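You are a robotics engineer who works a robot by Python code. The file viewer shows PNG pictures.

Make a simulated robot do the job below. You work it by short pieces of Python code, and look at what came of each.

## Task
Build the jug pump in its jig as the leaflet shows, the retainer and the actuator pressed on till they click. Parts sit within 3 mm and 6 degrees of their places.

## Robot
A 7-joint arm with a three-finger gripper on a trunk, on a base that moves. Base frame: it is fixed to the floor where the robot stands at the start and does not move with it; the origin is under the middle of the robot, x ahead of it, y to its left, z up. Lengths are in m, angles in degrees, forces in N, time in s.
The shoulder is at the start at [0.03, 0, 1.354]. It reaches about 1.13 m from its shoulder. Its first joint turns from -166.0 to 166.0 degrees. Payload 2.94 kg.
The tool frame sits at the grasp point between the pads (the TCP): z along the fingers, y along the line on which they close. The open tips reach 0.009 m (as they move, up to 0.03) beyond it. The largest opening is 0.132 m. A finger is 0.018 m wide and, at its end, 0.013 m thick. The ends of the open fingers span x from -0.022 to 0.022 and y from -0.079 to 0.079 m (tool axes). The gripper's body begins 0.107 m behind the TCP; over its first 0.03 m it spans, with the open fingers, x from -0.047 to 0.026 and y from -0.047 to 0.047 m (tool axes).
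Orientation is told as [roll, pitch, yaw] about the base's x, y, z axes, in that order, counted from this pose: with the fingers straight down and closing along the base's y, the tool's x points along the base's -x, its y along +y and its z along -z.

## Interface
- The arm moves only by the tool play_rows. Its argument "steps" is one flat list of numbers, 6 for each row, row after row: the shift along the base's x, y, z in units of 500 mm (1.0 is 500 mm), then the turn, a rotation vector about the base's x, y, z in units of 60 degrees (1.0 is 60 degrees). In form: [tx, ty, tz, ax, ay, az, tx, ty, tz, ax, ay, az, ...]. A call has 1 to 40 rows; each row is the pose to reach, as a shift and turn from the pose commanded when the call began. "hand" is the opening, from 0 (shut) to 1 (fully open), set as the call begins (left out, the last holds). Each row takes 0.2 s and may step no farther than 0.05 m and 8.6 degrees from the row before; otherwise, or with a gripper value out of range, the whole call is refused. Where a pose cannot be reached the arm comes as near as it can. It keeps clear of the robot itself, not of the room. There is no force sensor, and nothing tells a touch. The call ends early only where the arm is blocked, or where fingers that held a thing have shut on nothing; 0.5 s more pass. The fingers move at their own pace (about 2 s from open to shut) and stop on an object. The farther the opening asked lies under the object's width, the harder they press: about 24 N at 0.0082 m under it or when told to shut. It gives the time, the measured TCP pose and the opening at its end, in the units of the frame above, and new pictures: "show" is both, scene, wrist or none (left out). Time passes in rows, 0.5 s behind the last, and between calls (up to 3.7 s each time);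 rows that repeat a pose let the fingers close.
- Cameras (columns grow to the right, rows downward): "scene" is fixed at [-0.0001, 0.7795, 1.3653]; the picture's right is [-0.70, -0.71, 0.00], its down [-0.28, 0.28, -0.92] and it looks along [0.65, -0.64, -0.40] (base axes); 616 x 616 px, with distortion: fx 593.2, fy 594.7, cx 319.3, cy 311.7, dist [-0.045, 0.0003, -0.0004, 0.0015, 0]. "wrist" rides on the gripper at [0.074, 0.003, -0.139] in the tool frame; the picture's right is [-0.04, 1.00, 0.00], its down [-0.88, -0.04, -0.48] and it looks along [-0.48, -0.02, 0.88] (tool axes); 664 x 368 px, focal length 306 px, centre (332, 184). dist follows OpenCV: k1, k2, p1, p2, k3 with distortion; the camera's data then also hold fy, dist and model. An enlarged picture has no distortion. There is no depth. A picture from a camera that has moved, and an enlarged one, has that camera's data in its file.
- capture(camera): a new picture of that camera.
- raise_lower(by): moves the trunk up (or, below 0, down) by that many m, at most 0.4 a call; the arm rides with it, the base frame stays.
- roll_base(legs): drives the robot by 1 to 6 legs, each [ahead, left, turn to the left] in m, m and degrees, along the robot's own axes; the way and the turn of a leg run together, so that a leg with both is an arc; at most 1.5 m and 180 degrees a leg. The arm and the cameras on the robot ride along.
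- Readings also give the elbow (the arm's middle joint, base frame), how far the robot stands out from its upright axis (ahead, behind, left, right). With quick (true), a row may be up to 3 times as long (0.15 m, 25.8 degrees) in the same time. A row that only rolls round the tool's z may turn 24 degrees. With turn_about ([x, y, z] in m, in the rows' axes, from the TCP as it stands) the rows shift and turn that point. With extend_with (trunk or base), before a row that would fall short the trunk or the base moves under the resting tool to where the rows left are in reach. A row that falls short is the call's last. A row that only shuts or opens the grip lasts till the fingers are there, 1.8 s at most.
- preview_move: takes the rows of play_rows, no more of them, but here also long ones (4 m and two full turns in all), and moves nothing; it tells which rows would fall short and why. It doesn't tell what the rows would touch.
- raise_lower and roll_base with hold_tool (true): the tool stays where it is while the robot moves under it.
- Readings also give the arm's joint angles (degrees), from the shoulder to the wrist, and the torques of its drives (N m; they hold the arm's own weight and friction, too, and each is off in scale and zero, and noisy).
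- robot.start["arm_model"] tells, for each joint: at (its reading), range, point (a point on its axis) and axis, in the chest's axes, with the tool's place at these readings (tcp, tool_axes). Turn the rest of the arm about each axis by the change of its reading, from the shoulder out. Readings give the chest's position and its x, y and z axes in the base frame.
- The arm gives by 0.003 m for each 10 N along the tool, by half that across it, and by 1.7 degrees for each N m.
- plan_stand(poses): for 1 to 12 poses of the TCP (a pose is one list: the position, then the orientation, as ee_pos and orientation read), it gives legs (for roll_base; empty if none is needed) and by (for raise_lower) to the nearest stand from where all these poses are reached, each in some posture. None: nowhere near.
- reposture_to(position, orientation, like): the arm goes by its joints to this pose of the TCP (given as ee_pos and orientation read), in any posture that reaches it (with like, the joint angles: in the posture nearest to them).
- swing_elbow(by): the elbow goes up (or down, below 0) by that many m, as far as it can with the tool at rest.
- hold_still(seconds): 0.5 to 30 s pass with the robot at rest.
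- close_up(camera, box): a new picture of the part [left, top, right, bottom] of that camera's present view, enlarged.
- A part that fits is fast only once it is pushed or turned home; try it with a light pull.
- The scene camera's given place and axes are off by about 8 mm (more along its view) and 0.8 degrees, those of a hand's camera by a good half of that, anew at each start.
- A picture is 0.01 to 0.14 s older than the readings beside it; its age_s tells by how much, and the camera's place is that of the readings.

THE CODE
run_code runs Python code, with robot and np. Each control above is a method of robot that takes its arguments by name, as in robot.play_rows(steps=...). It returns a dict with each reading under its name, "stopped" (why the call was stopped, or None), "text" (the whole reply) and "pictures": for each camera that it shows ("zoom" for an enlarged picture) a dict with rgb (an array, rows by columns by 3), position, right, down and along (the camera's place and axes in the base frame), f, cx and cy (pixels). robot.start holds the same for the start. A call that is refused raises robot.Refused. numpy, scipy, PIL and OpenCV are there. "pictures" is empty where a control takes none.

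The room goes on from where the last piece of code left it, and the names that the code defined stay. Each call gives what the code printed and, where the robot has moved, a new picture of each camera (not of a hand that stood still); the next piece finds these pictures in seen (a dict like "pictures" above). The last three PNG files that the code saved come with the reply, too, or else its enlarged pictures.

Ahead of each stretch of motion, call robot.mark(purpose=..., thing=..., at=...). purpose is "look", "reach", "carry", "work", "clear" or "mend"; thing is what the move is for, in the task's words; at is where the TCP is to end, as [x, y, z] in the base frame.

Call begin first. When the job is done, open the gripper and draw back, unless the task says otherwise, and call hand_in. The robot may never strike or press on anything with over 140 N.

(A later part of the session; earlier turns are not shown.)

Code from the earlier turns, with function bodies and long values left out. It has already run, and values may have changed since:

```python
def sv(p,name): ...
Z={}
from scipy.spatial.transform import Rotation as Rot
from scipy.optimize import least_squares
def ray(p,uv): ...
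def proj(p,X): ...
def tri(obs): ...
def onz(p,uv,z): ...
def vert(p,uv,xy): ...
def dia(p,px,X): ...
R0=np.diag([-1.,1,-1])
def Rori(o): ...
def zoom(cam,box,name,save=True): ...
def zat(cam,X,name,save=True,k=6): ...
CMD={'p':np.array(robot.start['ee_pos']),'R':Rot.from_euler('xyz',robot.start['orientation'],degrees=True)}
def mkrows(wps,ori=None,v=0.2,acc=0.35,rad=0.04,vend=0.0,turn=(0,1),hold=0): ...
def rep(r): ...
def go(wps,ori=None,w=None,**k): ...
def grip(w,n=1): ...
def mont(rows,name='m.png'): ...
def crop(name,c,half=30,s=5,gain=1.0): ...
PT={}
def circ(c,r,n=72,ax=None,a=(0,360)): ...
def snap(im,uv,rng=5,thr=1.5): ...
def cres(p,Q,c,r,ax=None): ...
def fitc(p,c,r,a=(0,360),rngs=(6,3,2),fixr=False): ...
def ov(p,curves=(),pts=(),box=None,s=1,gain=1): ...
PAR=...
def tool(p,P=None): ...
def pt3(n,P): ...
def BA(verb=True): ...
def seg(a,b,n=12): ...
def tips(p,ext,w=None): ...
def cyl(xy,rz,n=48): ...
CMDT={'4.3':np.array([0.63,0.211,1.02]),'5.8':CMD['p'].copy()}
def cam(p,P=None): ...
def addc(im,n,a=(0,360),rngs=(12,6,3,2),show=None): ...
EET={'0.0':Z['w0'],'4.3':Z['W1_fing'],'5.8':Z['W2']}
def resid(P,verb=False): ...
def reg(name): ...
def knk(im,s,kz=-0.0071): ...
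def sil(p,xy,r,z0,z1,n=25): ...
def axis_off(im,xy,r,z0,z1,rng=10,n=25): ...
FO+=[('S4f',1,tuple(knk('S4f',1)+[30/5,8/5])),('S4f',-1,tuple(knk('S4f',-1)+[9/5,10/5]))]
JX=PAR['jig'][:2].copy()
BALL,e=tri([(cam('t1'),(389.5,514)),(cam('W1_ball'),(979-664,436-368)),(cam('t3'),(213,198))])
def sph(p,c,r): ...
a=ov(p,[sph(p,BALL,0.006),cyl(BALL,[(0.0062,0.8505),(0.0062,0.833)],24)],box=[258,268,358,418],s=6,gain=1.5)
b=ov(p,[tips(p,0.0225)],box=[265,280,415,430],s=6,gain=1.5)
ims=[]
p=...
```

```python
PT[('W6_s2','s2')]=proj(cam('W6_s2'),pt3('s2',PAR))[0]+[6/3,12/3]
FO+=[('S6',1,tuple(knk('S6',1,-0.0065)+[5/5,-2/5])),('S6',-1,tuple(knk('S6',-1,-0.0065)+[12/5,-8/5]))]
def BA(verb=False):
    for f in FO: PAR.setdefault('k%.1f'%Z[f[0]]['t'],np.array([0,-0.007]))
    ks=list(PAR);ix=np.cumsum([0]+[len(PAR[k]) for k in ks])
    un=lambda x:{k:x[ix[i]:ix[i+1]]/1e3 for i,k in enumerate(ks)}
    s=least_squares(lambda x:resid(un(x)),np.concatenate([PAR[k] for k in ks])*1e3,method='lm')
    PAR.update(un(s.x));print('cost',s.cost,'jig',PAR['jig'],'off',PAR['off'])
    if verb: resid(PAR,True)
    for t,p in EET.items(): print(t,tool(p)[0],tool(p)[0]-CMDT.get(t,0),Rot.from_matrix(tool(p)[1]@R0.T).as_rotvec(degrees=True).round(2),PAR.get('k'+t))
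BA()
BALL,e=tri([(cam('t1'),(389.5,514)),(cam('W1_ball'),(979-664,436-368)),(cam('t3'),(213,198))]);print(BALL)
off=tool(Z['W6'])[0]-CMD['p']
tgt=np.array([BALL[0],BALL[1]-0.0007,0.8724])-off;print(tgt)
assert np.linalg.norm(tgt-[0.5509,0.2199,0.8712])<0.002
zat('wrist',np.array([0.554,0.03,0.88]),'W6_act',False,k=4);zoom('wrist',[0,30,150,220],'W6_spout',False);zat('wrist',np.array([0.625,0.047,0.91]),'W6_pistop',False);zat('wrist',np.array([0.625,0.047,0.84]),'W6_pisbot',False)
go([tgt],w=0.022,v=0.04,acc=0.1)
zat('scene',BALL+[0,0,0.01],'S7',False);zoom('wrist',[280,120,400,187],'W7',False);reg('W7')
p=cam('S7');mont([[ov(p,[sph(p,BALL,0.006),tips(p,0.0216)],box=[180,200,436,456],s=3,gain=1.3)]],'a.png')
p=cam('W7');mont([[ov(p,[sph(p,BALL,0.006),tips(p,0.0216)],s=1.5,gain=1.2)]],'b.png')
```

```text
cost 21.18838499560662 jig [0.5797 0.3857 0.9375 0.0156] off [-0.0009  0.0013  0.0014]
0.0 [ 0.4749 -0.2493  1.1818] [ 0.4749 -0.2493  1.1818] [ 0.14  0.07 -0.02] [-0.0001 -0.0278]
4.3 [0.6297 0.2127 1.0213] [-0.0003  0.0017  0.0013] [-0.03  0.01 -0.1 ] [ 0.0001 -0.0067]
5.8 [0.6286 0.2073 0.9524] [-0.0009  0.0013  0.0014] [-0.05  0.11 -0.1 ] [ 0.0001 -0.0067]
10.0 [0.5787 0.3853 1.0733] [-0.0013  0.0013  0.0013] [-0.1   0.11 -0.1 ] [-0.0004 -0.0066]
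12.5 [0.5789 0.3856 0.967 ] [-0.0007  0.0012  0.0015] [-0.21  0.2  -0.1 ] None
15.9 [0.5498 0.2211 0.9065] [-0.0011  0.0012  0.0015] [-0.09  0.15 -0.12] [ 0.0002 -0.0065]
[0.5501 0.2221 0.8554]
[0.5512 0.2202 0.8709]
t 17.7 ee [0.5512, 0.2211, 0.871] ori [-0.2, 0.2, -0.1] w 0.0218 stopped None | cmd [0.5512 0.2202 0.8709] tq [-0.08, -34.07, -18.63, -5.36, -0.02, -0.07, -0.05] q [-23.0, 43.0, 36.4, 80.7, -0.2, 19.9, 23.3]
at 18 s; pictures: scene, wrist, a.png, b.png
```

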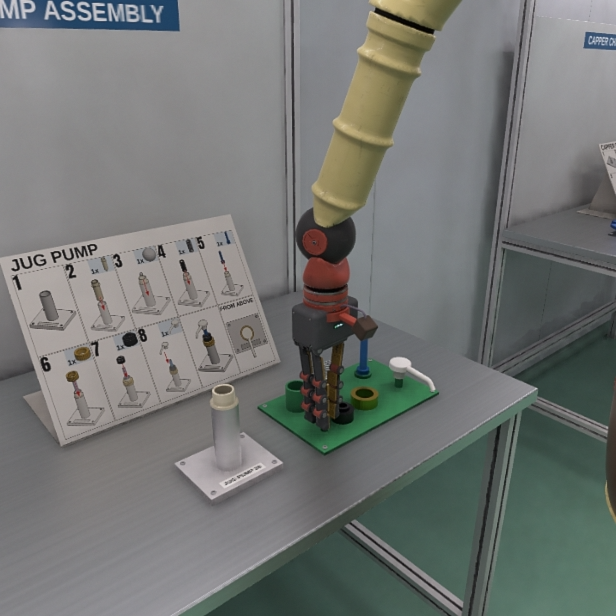

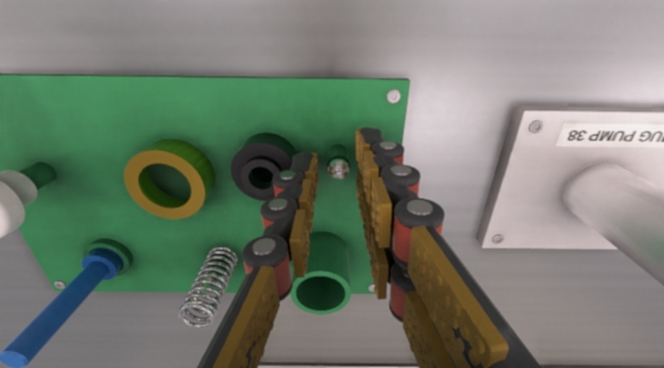

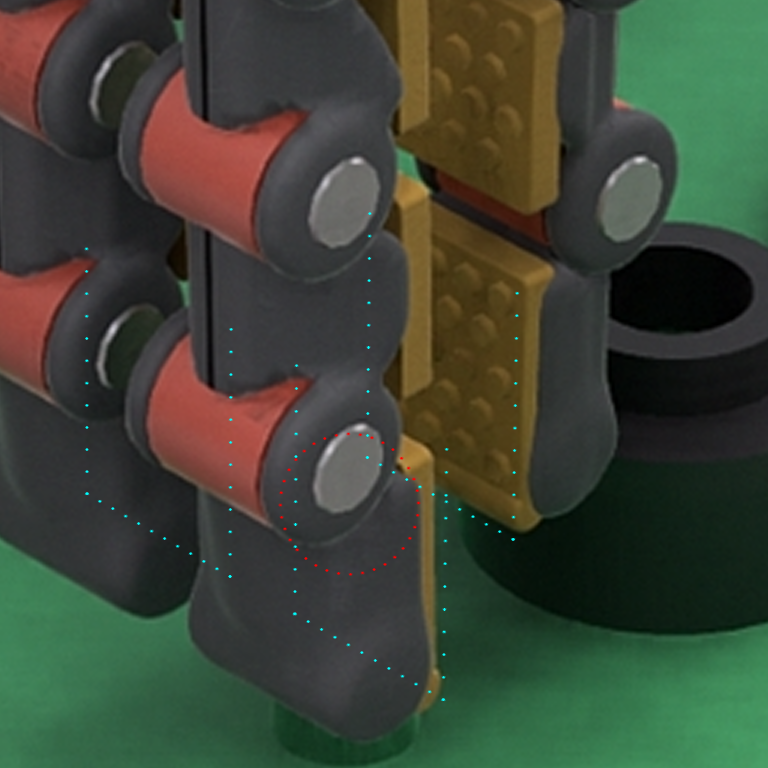

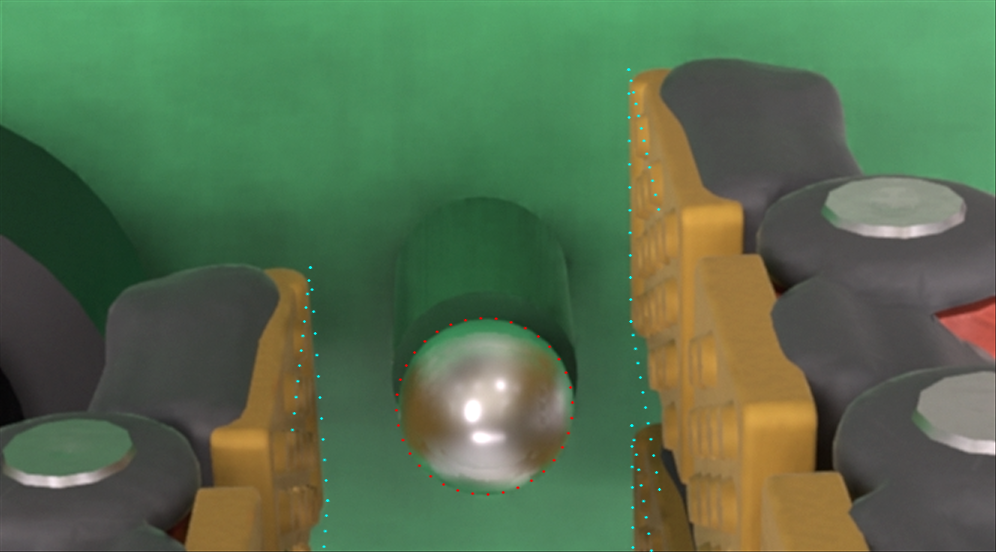

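```python
grip(0.0055)
zoom('wrist',[280,120,400,187],'W8',False);reg('W8')
p=cam('W8');mont([[ov(p,[sph(p,BALL,0.006)],s=1.5,gain=1.2)]],'b.png')
```

```text
t 19.1 ee [0.5514, 0.2207, 0.8715] ori [0.0, -0.1, -0.1] w 0.01 stopped None | cmd [0.5512 0.2202 0.8709] tq [-0.08, -32.98, -19.08, -5.63, 0.01, 0.08, -0.05] q [-23.0, 42.7, 36.5, 80.9, 0.2, 19.4, 22.9]
at 19 s; pictures: scene, wrist, b.png
```

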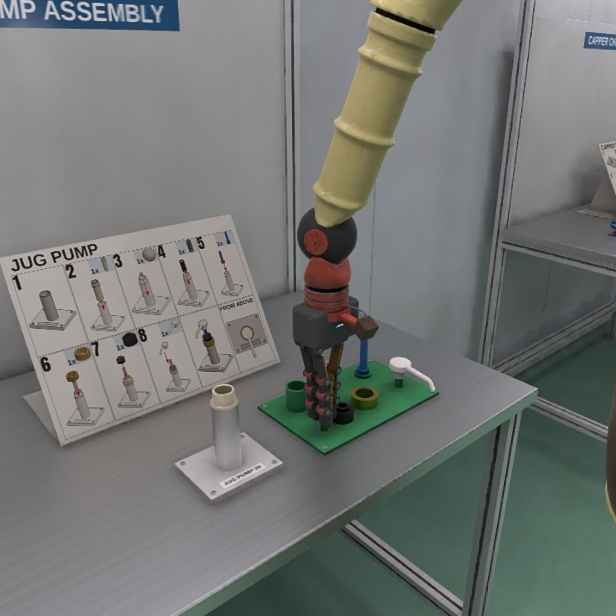

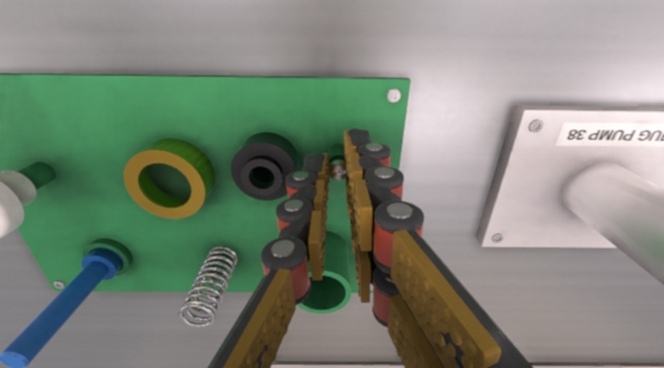

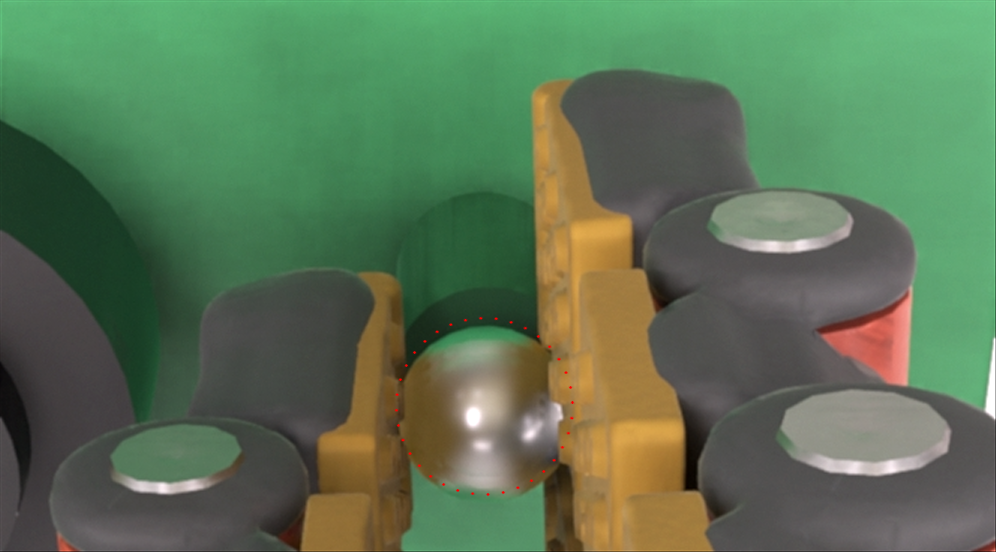

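```python
robot.mark(purpose='carry',thing='ball',at=[0.580,0.385,0.983])
go([[0.5512,0.2202,1.008],[0.5807,0.3838,1.012],[0.5807,0.3838,0.982]],rad=[(0.11,0.08),(0.04,0.026)],v=0.17,acc=0.22)
zoom('wrist',[280,120,400,187],'W9',False);reg('W9');JX=PAR['jig'][:2].copy()
zat('scene',np.r_[JX,0.965],'S9',False)
p=cam('W9');mont([[ov(p,[cyl(JX,[(0.0119,0.959)])],s=1.5,gain=1.2)]],'b.png')
mont([[ov(cam('S9'),[cyl(JX,[(0.0119,0.959)])],box=[150,150,466,466],s=2.5,gain=1.3)]],'a.png')
```

```text
t 22.6 ee [0.5786, 0.3845, 0.9822] ori [-0.1, 0.0, -0.2] w 0.01 stopped None | cmd [0.5807 0.3838 0.982 ] tq [0.53, -37.32, -21.21, -8.88, 0.02, -0.04, -0.12] q [-35.0, 42.7, 27.1, 72.1, -0.3, 37.9, 35.3]
at 23 s; pictures: scene, wrist, b.png, a.png
```

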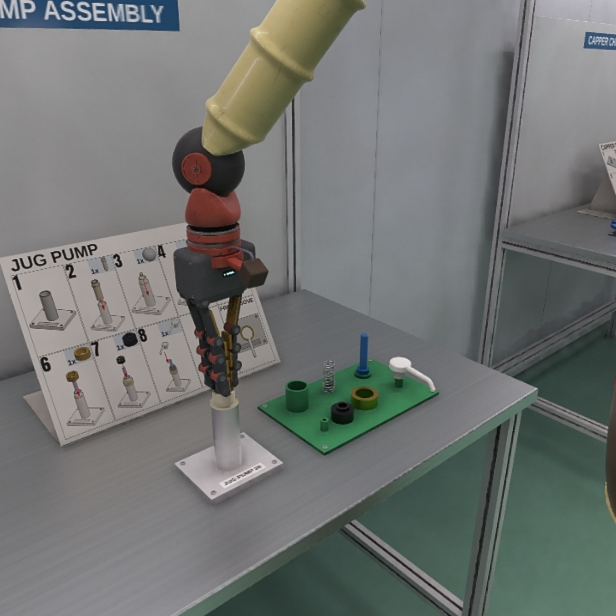

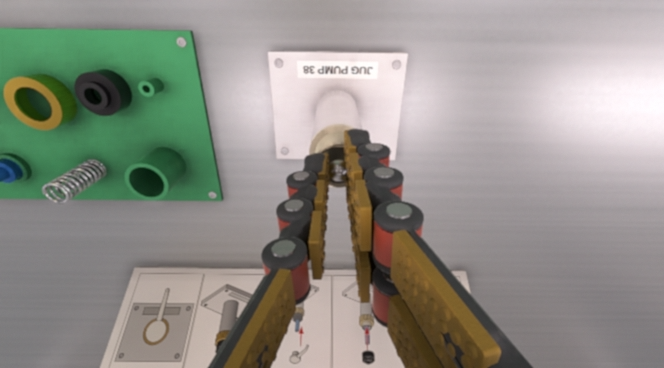

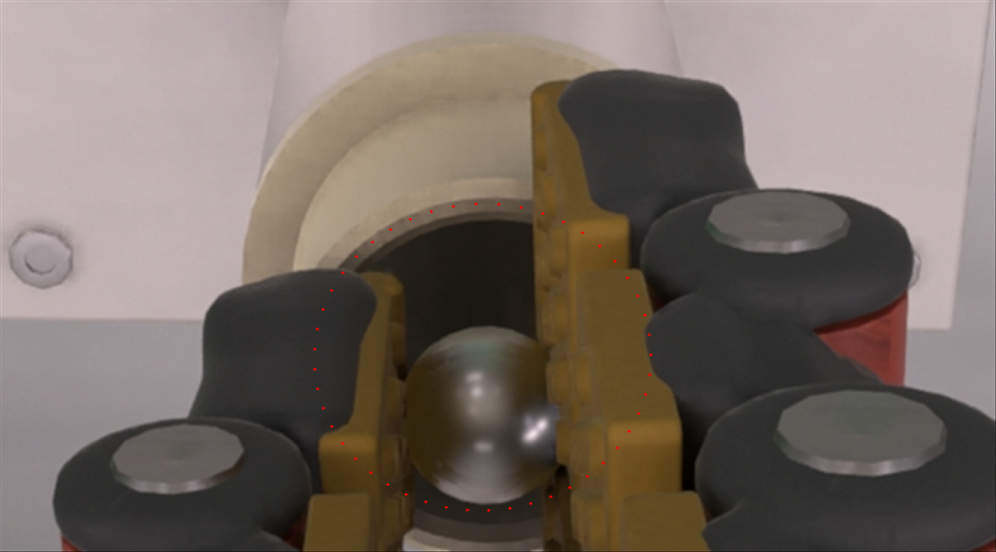

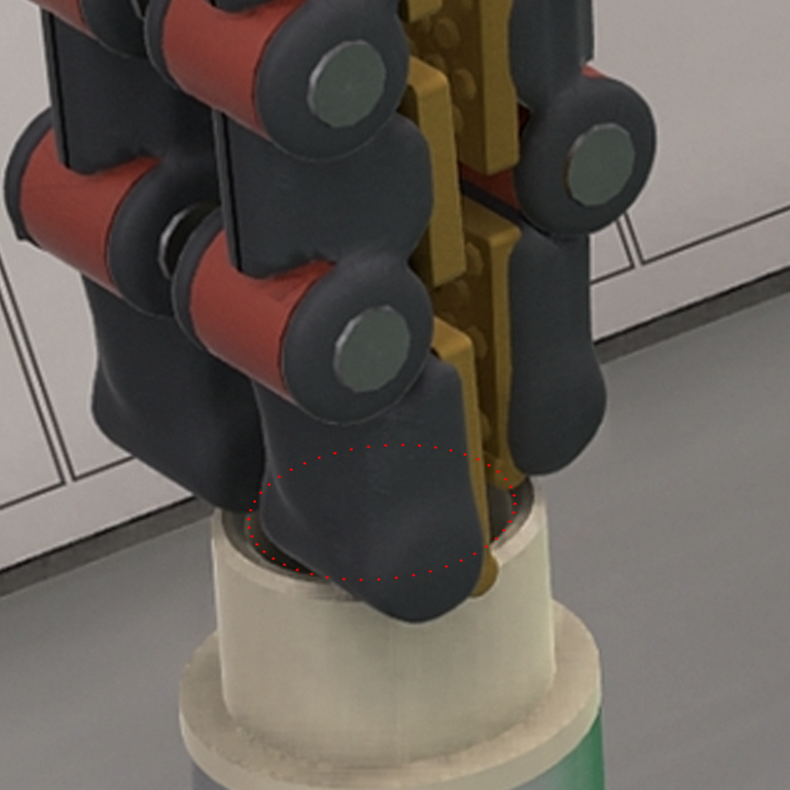

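```python
robot.mark(purpose='clear',thing='ball',at=[0.580,0.385,0.983])
grip(0.036)
zoom('wrist',[280,120,400,187],'W10',True);reg('W10')
SPR,e=tri([(cam('t1'),(413,216)),(cam('W1_spring'),(308,1306-1104))]);print(SPR,e)
ims=[]
for n in ['S0_spring','W1_spring','W2_spring']:
    p=cam(n);u,v=proj(p,SPR-[0,0,0.022])[0];ims.append(ov(p,[cyl(SPR,[(0.0105,SPR[2])],36),cyl(SPR,[(0.0105,0.834)],36)],box=[u-165,v-165,u+165,v+165],s=1.6,gain=1.2))
mont([ims],'b.png')
```

```text
t 23.6 ee [0.5783, 0.3841, 0.9822] ori [-0.2, 0.1, -0.2] w 0.0359 stopped None | cmd [0.5807 0.3838 0.982 ] tq [-0.27, -36.84, -21.66, -9.1, -0.01, -0.04, -0.05] q [-35.0, 42.7, 27.1, 72.1, -0.3, 37.9, 35.3]
[0.6299 0.1324 0.8854] [np.float64(0.00013373660721131361), np.float64(0.00013373660721117015)]
at 24 s; pictures: scene, wrist, W10.png, b.png
```

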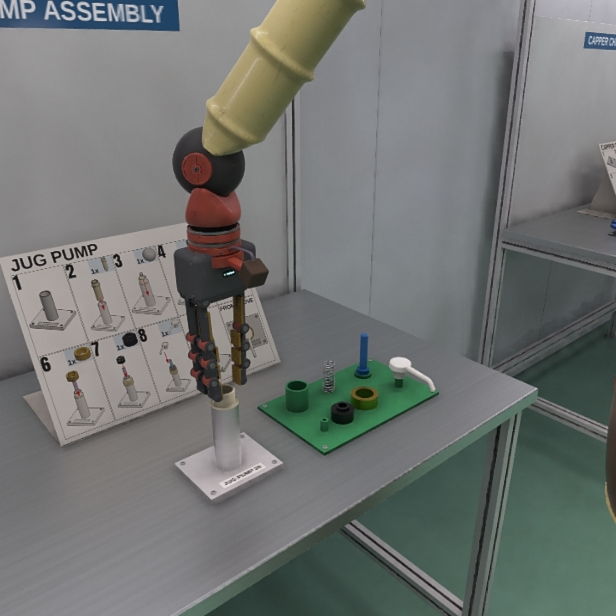

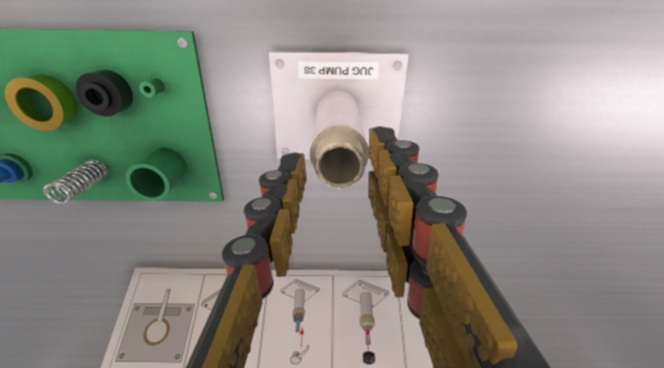

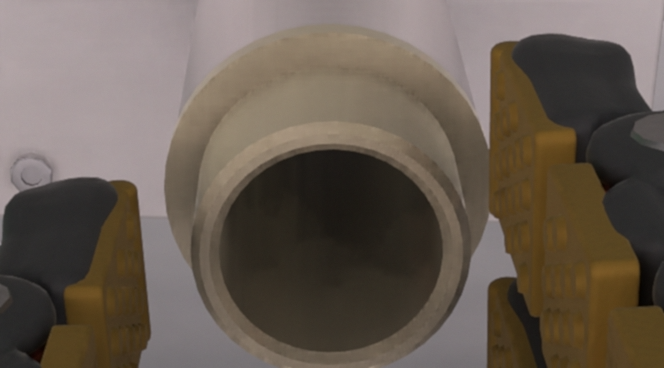

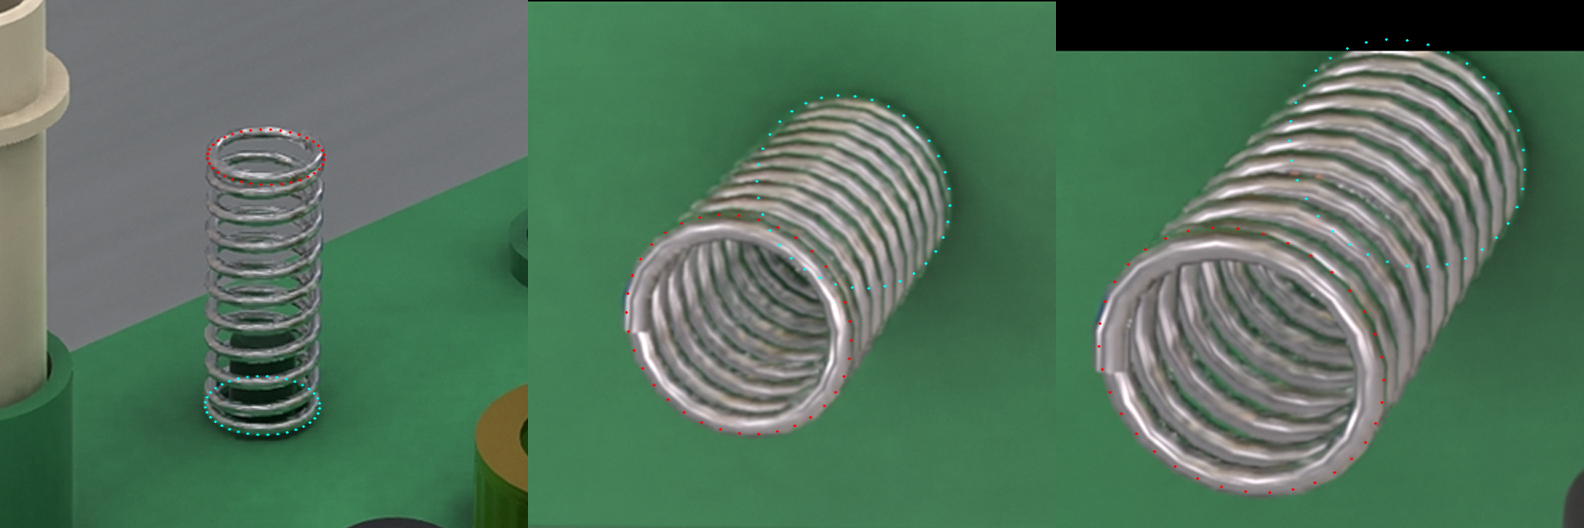

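```python
robot.mark(purpose='reach',thing='spring',at=[0.630,0.132,0.893])
go([[0.5807,0.3838,1.012],[0.6311,0.1307,0.985],[0.6311,0.1307,0.8925]],rad=[(0.025,0.04),(0.09,0.06)],v=0.19,acc=0.22)
zoom('wrist',[270,115,410,193],'W11',False);reg('W11')
p=cam('W11');mont([[ov(p,[cyl([0.6301,0.1324],[(0.0105,0.8854)]),tips(p,0.0222)],s=1.5,gain=1.2)]],'b.png')
def loc(tag,names=('colI','ret')):
    obs=[]
    for n in names:
        c=np.r_[PAR['colO'][:3],PAR['rcolI']] if n=='colI' else PAR[n]
        zat('wrist',c[:3],tag+'_'+n,False,k=4);c2,r,Q=fitc(cam(tag+'_'+n),c[:3],c[3],rngs=(12,6,3,2));print(n,'hand err mm',(-(c2-c[:3])*1e3).round(2),round((r-c[3])*1e3,2),len(Q))
loc('W11')
```

```text
t 26.9 ee [0.6305, 0.1322, 0.8951] ori [-0.2, 0.1, -0.2] w 0.0359 stopped None | cmd [0.6311 0.1307 0.8925] tq [0.49, -34.69, -19.09, -7.26, -0.1, -0.15, -0.04] q [-12.4, 44.9, 33.3, 75.1, -0.5, 26.5, 12.9]
colI hand err mm [-1.52 -1.05 -0.  ] -0.06 59
ret hand err mm [-1.53 -0.87 -0.  ] 0.0 52
at 27 s; pictures: scene, wrist, b.png
```

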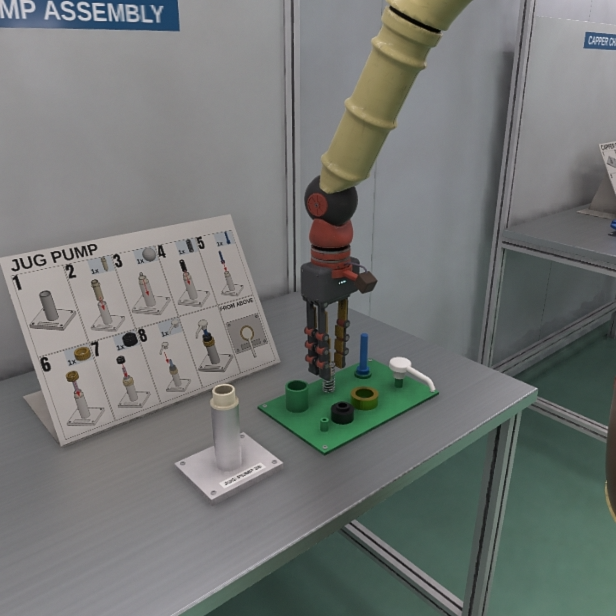

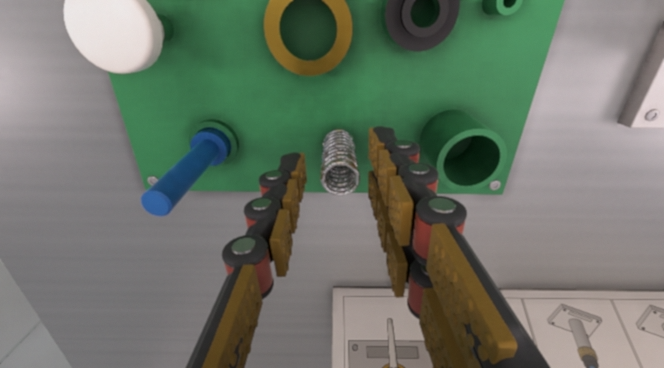

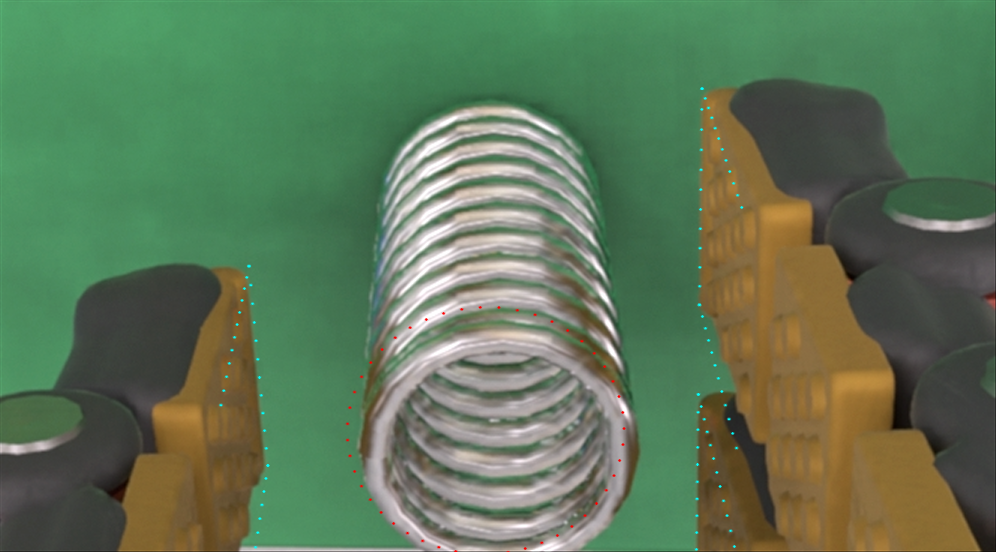

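```python
zat('wrist',np.array([0.625,0.047,0.912]),'W11_pistop',False);zat('wrist',np.array([0.625,0.047,0.845]),'W11_pisbot',False)
r=go([CMD['p']+[0.0012,0.0007,0]],w=0.0155,hold=3)
zoom('wrist',[270,120,410,198],'W12',True);reg('W12')
assert 0.018<r['grip_width']<0.023
robot.mark(purpose='carry',thing='spring',at=[0.580,0.385,0.985])
x,y=CMD['p'][:2]
go([[x,y,1.05],[0.5812,0.3844,1.052],[0.5812,0.3844,1.028]],rad=[(0.125,0.11),(0.04,0.02)],v=0.19,acc=0.22)
zoom('wrist',[275,100,405,200],'W13',False);reg('W13');zat('scene',np.r_[JX,0.98],'S13',False)
dz=CMD['p'][2]-0.8925
p=cam('W13');mont([[ov(p,[cyl(JX,[(0.0119,0.9588)]),cyl(JX,[(0.0105,0.834+dz),(0.0105,0.8854+dz)])],s=1.5,gain=1.1)]],'b.png')
mont([[ov(cam('S13'),[cyl(JX,[(0.0119,0.9588)]),cyl(JX,[(0.0105,0.834+dz)]),np.vstack(sil(cam('S13'),JX,0.0105,0.97,1.02))],box=[150,120,466,466],s=2.5,gain=1.3)]],'a.png')
```

```text
t 27.8 ee [0.6319, 0.1322, 0.8933] ori [0.0, -0.2, 0.1] w 0.0209 stopped None | cmd [0.6323 0.1314 0.8925] tq [0.15, -36.17, -20.49, -6.82, 0.01, -0.11, -0.04] q [-12.3, 44.8, 33.4, 75.1, 0.0, 26.1, 12.4]
t 31.2 ee [0.5803, 0.3864, 1.0293] ori [-0.2, 0.0, 0.0] w 0.0209 stopped None | cmd [0.5812 0.3844 1.028 ] tq [0.24, -35.63, -21.93, -9.24, -0.05, 0.03, 0.01] q [-35.1, 38.5, 26.8, 73.2, -0.2, 41.2, 35.3]
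at 31 s; pictures: scene, wrist, W12.png, b.png, a.png
```

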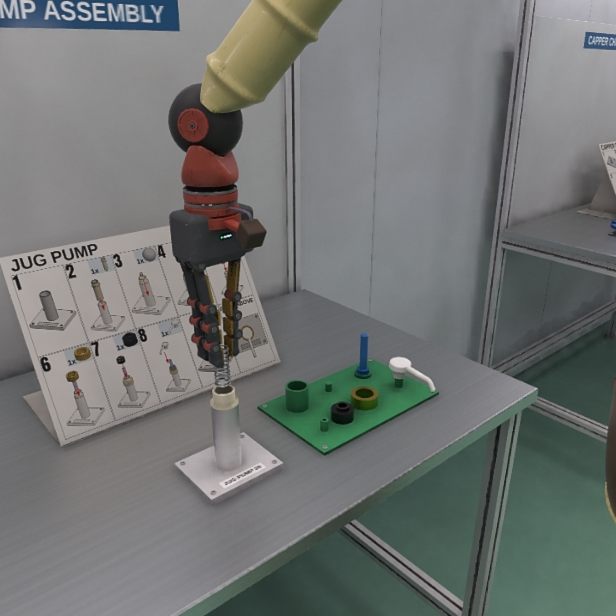

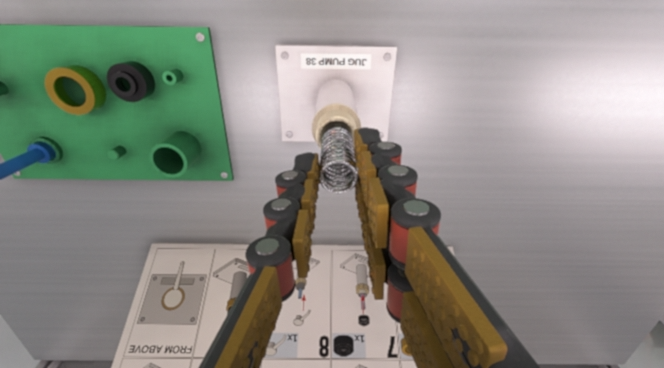

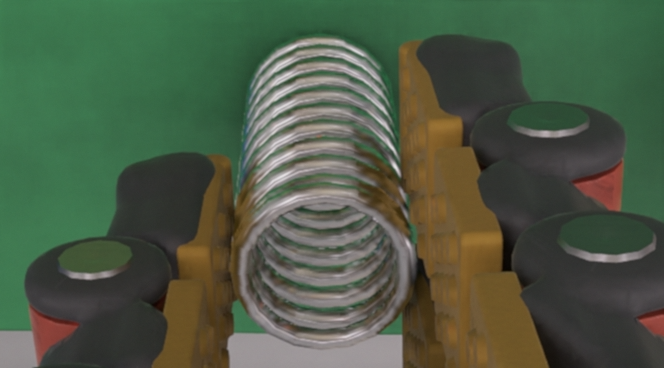

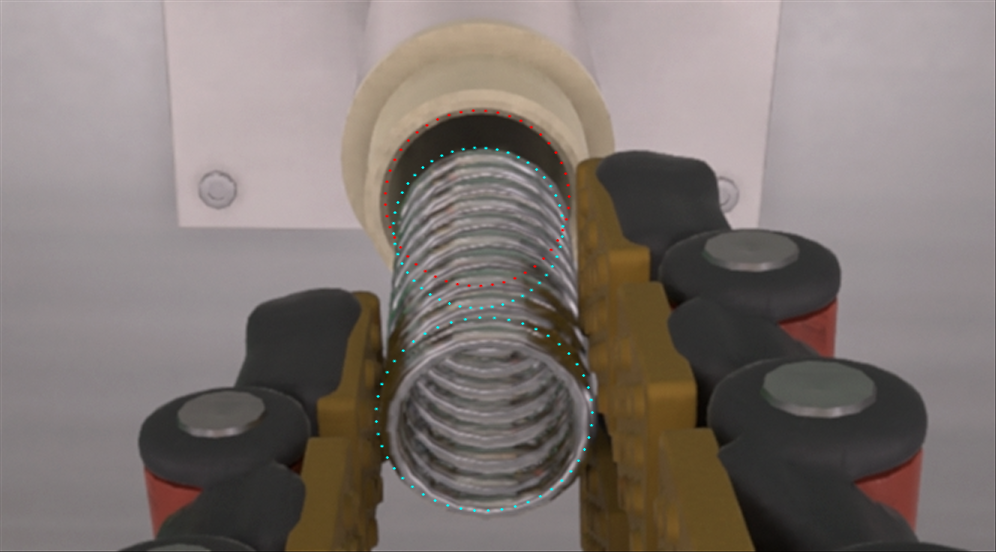

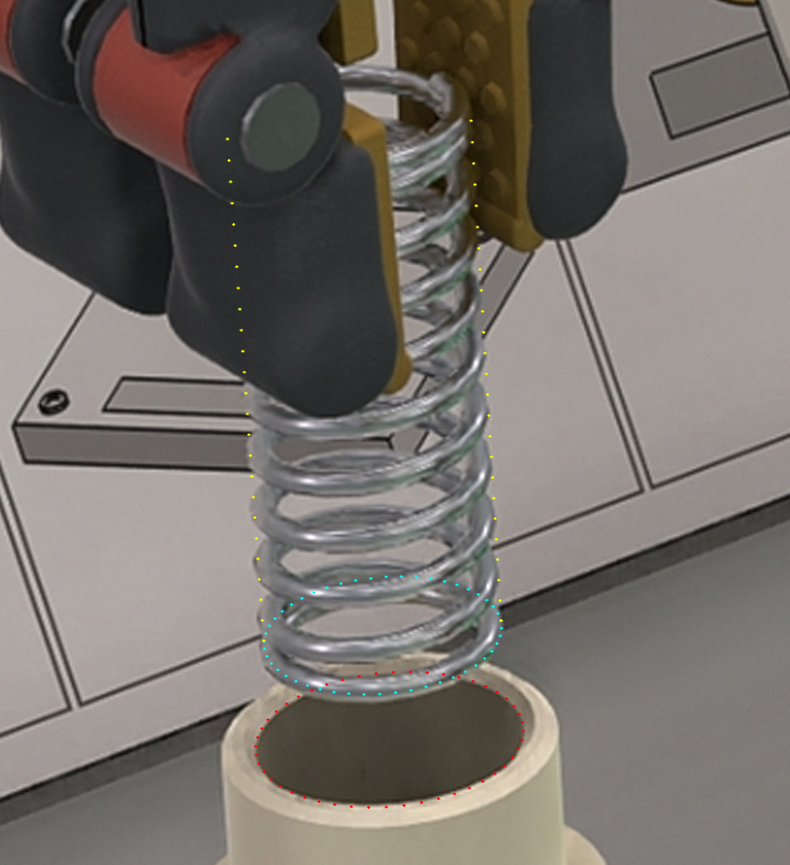

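```python
go([[0.5810,0.3842,0.9835]],v=0.06,acc=0.15)
robot.mark(purpose='clear',thing='spring',at=[0.580,0.385,0.985])
grip(0.031)
zoom('wrist',[280,120,400,187],'W14',True);reg('W14')
PIS,e=tri([(cam('t2'),(163,83)),(cam('W1_piston'),(297,213))]);print(PIS,e)
axis_off('S0_piston',PIS,0.007,0.855,0.905)
ims=[]
for n in ['S0_piston','W1_piston','W2_piston']:
    p=cam(n);u,v=proj(p,PIS-[0,0,0.035])[0];ims.append(ov(p,[cyl(PIS,[(0.006,PIS[2]),(0.007,PIS[2]-0.001)],36),cyl(PIS,[(0.0115,0.845)],36)],box=[u-210,v-190,u+210,v+190],s=1.3,gain=1.2))
mont([ims],'b.png')
```

```text
t 33.0 ee [0.5803, 0.3852, 0.9842] ori [-0.2, 0.0, 0.0] w 0.0209 stopped None | cmd [0.581  0.3842 0.9835] tq [-0.22, -37.12, -22.78, -9.59, -0.04, -0.02, -0.04] q [-35.0, 42.3, 27.9, 71.3, -0.3, 38.1, 35.3]
t 33.8 ee [0.5804, 0.3852, 0.984] ori [-0.3, 0.1, 0.0] w 0.0307 stopped None | cmd [0.581  0.3842 0.9835] tq [-0.15, -36.65, -22.21, -8.97, 0.0, 0.03, -0.06] q [-35.0, 42.4, 27.9, 71.3, -0.3, 38.2, 35.3]
[0.625  0.0478 0.9143] [np.float64(5.7881099861841795e-05), np.float64(5.788109986187536e-05)]
S0_piston dir [0.76 0.65] offset mm at z0,z1 [-0.08 -0.04] radius [6.82 6.79]
at 34 s; pictures: scene, wrist, W14.png, b.png
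```

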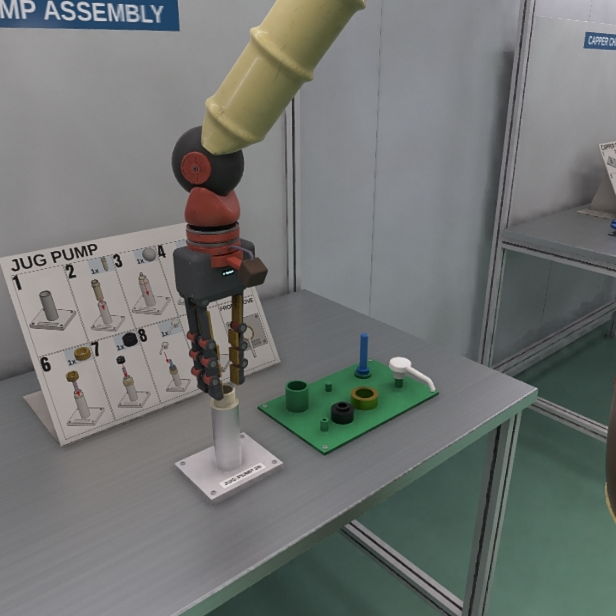

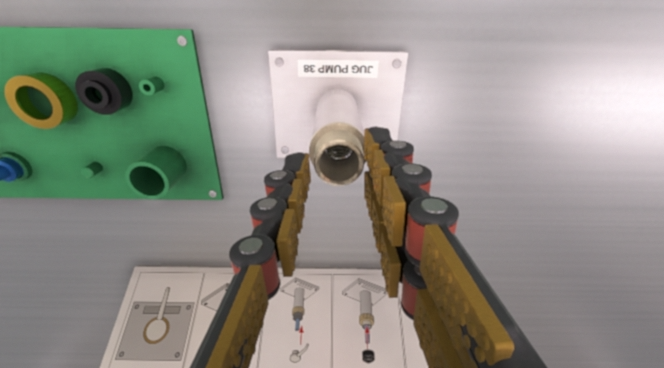

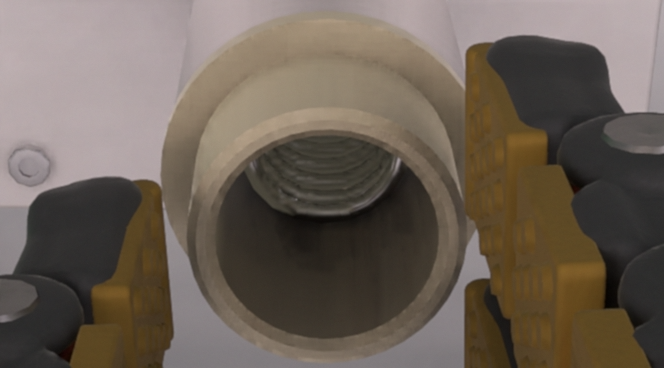

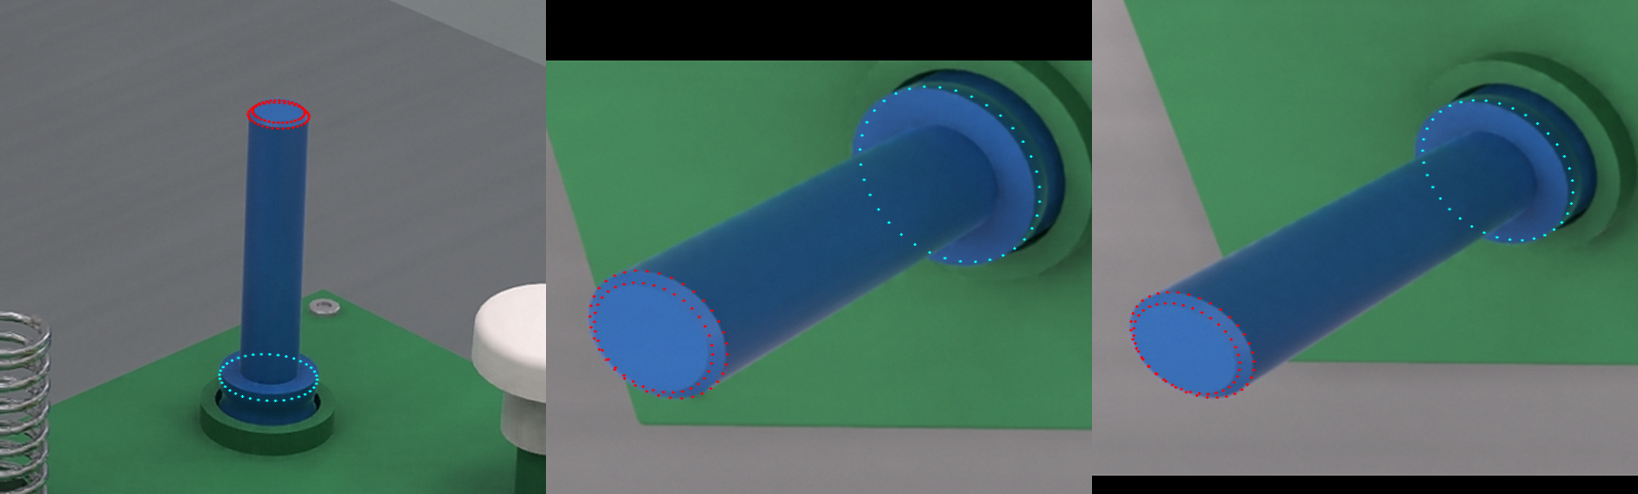

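```python
o,d=ray(cam('W14'),(325,217));print('spring top',o+d*(JX[0]+0.0105-o[0])/d[0])
robot.mark(purpose='reach',thing='piston',at=[0.625,0.047,0.915])
x,y=CMD['p'][:2]
go([[x,y,1.014],[0.6268,0.0465,1.0],[0.6268,0.0465,0.914]],rad=[(0.025,0.04),(0.10,0.055)],v=0.2,acc=0.22)
zoom('wrist',[270,125,410,203],'W15',False);reg('W15')
p=cam('W15');mont([[ov(p,[cyl(PIS,[(0.007,PIS[2]-0.001)]),tips(p,0.0222)],s=1.5,gain=1.2)]],'b.png')
loc('W15')
```

```text
spring top [0.5902 0.3867 0.9312]
t 37.4 ee [0.6269, 0.0479, 0.9162] ori [-0.3, 0.1, -0.1] w 0.0307 stopped None | cmd [0.6268 0.0465 0.914 ] tq [-0.56, -34.76, -19.79, -5.9, -0.11, -0.1, -0.05] q [-4.6, 40.3, 35.2, 78.1, -0.6, 26.1, 5.1]
colI hand err mm [-0.18 -1.22 -0.  ] -0.06 60
ret hand err mm [-0.24 -0.94 -0.  ] -0.03 52
at 37 s; pictures: scene, wrist, b.png
```

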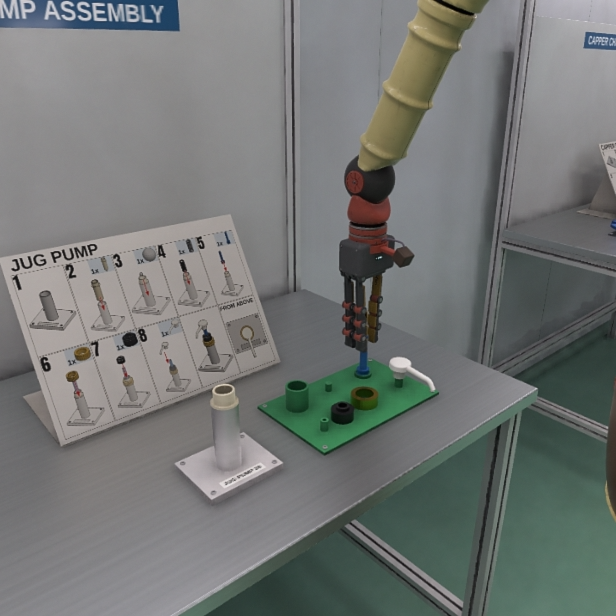

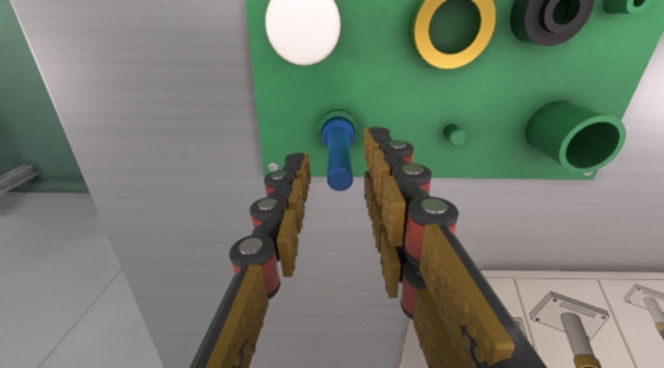

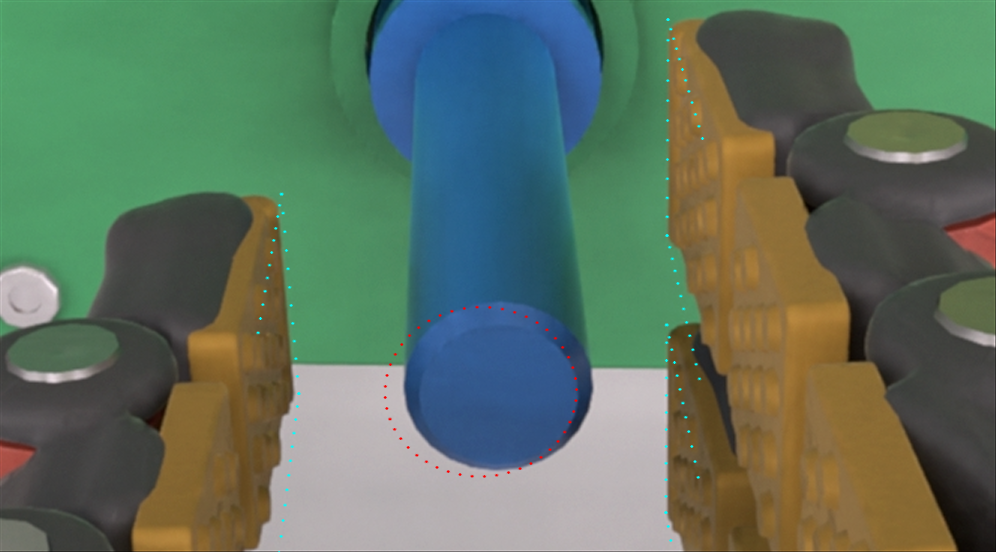

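```python
zat('wrist',np.array([0.554,0.03,0.88]),'W15_act',False,k=4)
r=go([CMD['p']+[-0.0009,0.0004,0]],w=0.006,hold=3)
zoom('wrist',[270,105,420,200],'W16',True);reg('W16')
assert 0.010<r['grip_width']<0.015
robot.mark(purpose='carry',thing='piston',at=[0.580,0.385,1.013])
x,y=CMD['p'][:2]
go([[x,y,1.06],[0.5808,0.3840,1.075],[0.5808,0.3840,1.050]],rad=[(0.12,0.13),(0.045,0.022)],v=0.2,acc=0.22)
zoom('wrist',[275,85,405,200],'W17',False);reg('W17');zat('scene',np.r_[JX,0.99],'S17',False)
dz=CMD['p'][2]-0.914
p=cam('W17');mont([[ov(p,[cyl(JX,[(0.0119,0.9588)]),cyl(JX,[(0.0115,0.846+dz),(0.007,0.9133+dz)])],s=1.5,gain=1.1)]],'b.png')
mont([[ov(cam('S17'),[cyl(JX,[(0.0119,0.9588)]),cyl(JX,[(0.0115,0.833+dz),(0.0115,0.846+dz)])],box=[150,120,466,496],s=2.5,gain=1.3)]],'a.png')
axis_off('S17',JX,0.007,0.99,1.015)
```

```text
t 39.5 ee [0.6247, 0.047, 0.9155] ori [-0.2, 0.0, 0.0] w 0.0133 stopped None | cmd [0.6259 0.0469 0.914 ] tq [-0.58, -34.02, -20.06, -7.25, -0.12, 0.06, -0.04] q [-4.5, 40.1, 35.3, 78.5, -0.4, 25.8, 4.9]
t 43.0 ee [0.5806, 0.3853, 1.0511] ori [-0.2, 0.0, 0.0] w 0.0133 stopped None | cmd [0.5808 0.384  1.05  ] tq [0.09, -36.19, -22.89, -9.85, 0.11, -0.03, -0.05] q [-35.0, 36.2, 27.2, 73.5, -0.2, 42.9, 35.2]
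S17 dir [0.56 0.83] offset mm at z0,z1 [0.1  0.16] radius [6.88 6.81]
at 43 s; pictures: scene, wrist, W16.png, b.png, a.png
```

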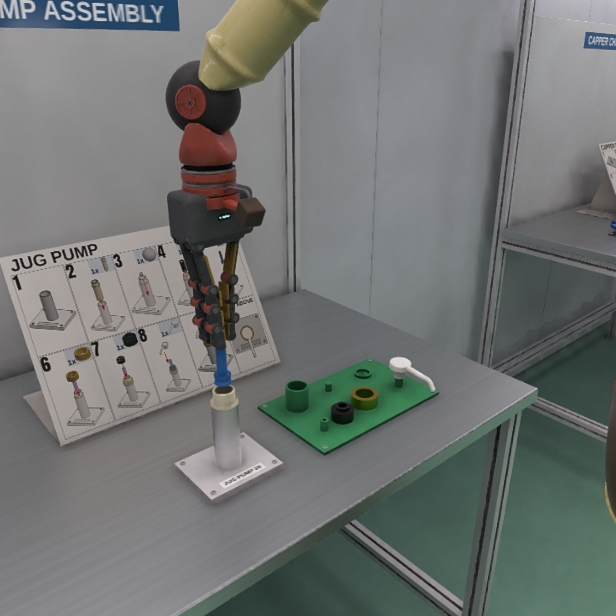

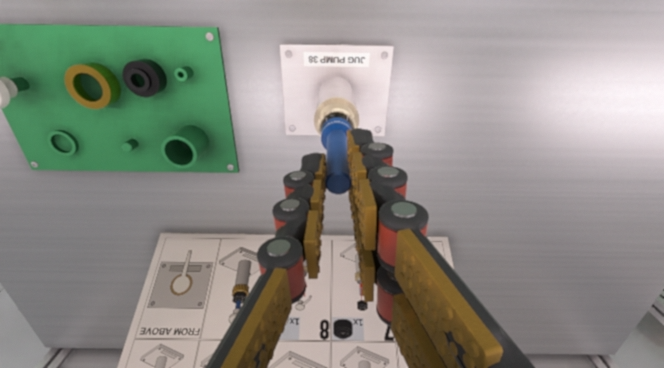

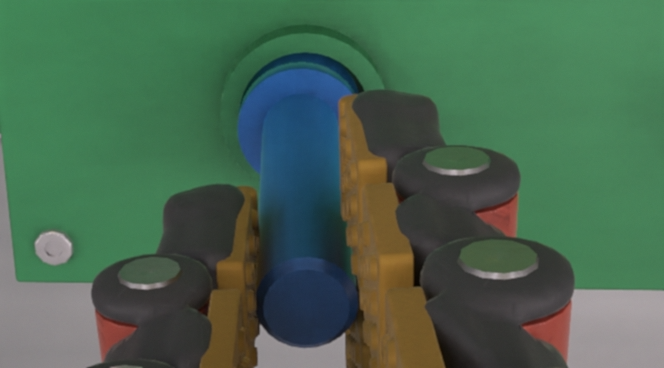

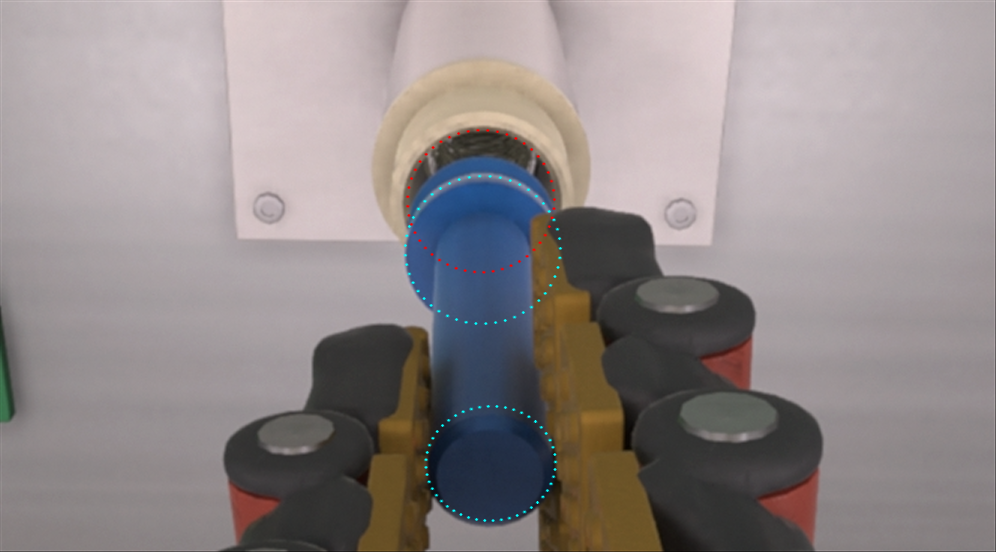

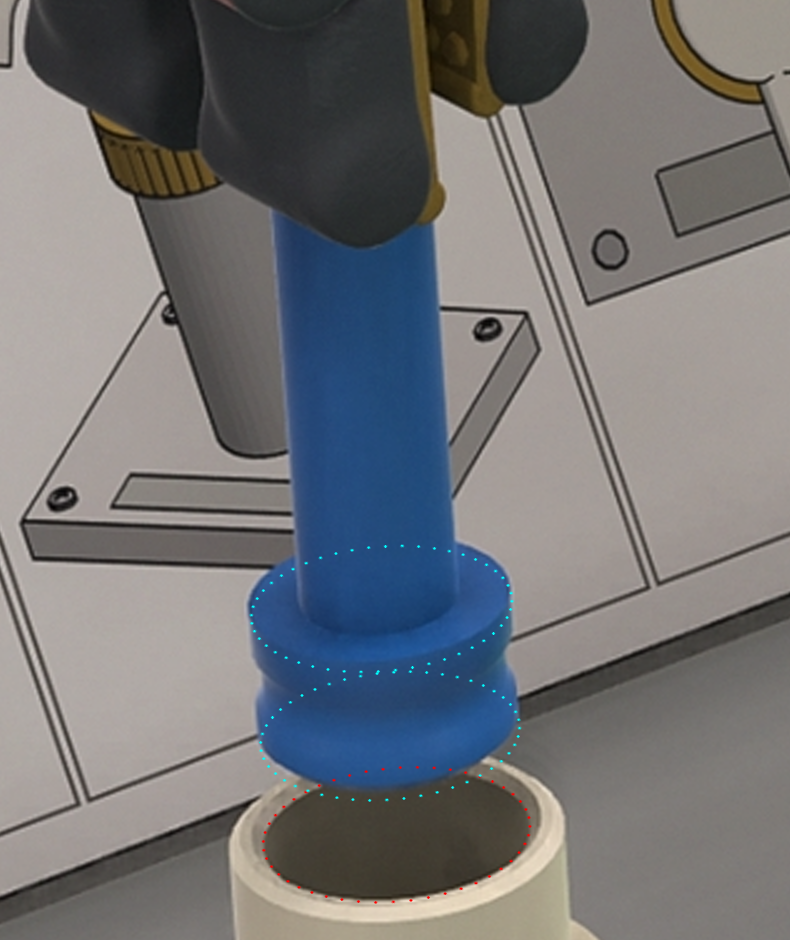

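```python
go([[0.5807,0.3840,1.0125]],v=0.045,acc=0.12)
zat('scene',np.r_[JX,0.985],'S18',False)
robot.mark(purpose='clear',thing='piston',at=[0.580,0.385,1.013])
grip(0.034)
zat('scene',np.r_[JX,0.985],'S19',False);zoom('wrist',[275,110,405,200],'W19',True);reg('W19')
mont([[ov(cam(n),[cyl(JX,[(0.0119,0.9588),(0.007,1.0118)])],box=[158,100,458,520],s=2,gain=1.3) for n in('S18','S19')]],'a.png')
```

```text
t 44.9 ee [0.58, 0.3852, 1.0131] ori [-0.2, 0.0, 0.0] w 0.0133 stopped None | cmd [0.5807 0.384  1.0125] tq [-0.96, -38.19, -19.81, -10.86, -0.05, -0.07, -0.06] q [-35.0, 40.2, 26.1, 73.6, -0.3, 39.8, 35.2]
t 45.8 ee [0.58, 0.3852, 1.0131] ori [-0.3, 0.0, 0.0] w 0.034 stopped None | cmd [0.5807 0.384  1.0125] tq [-0.17, -36.58, -22.13, -9.27, 0.03, -0.1, -0.04] q [-35.0, 40.3, 25.9, 73.7, -0.3, 39.9, 35.2]
at 46 s; pictures: scene, wrist, W19.png, a.png
```

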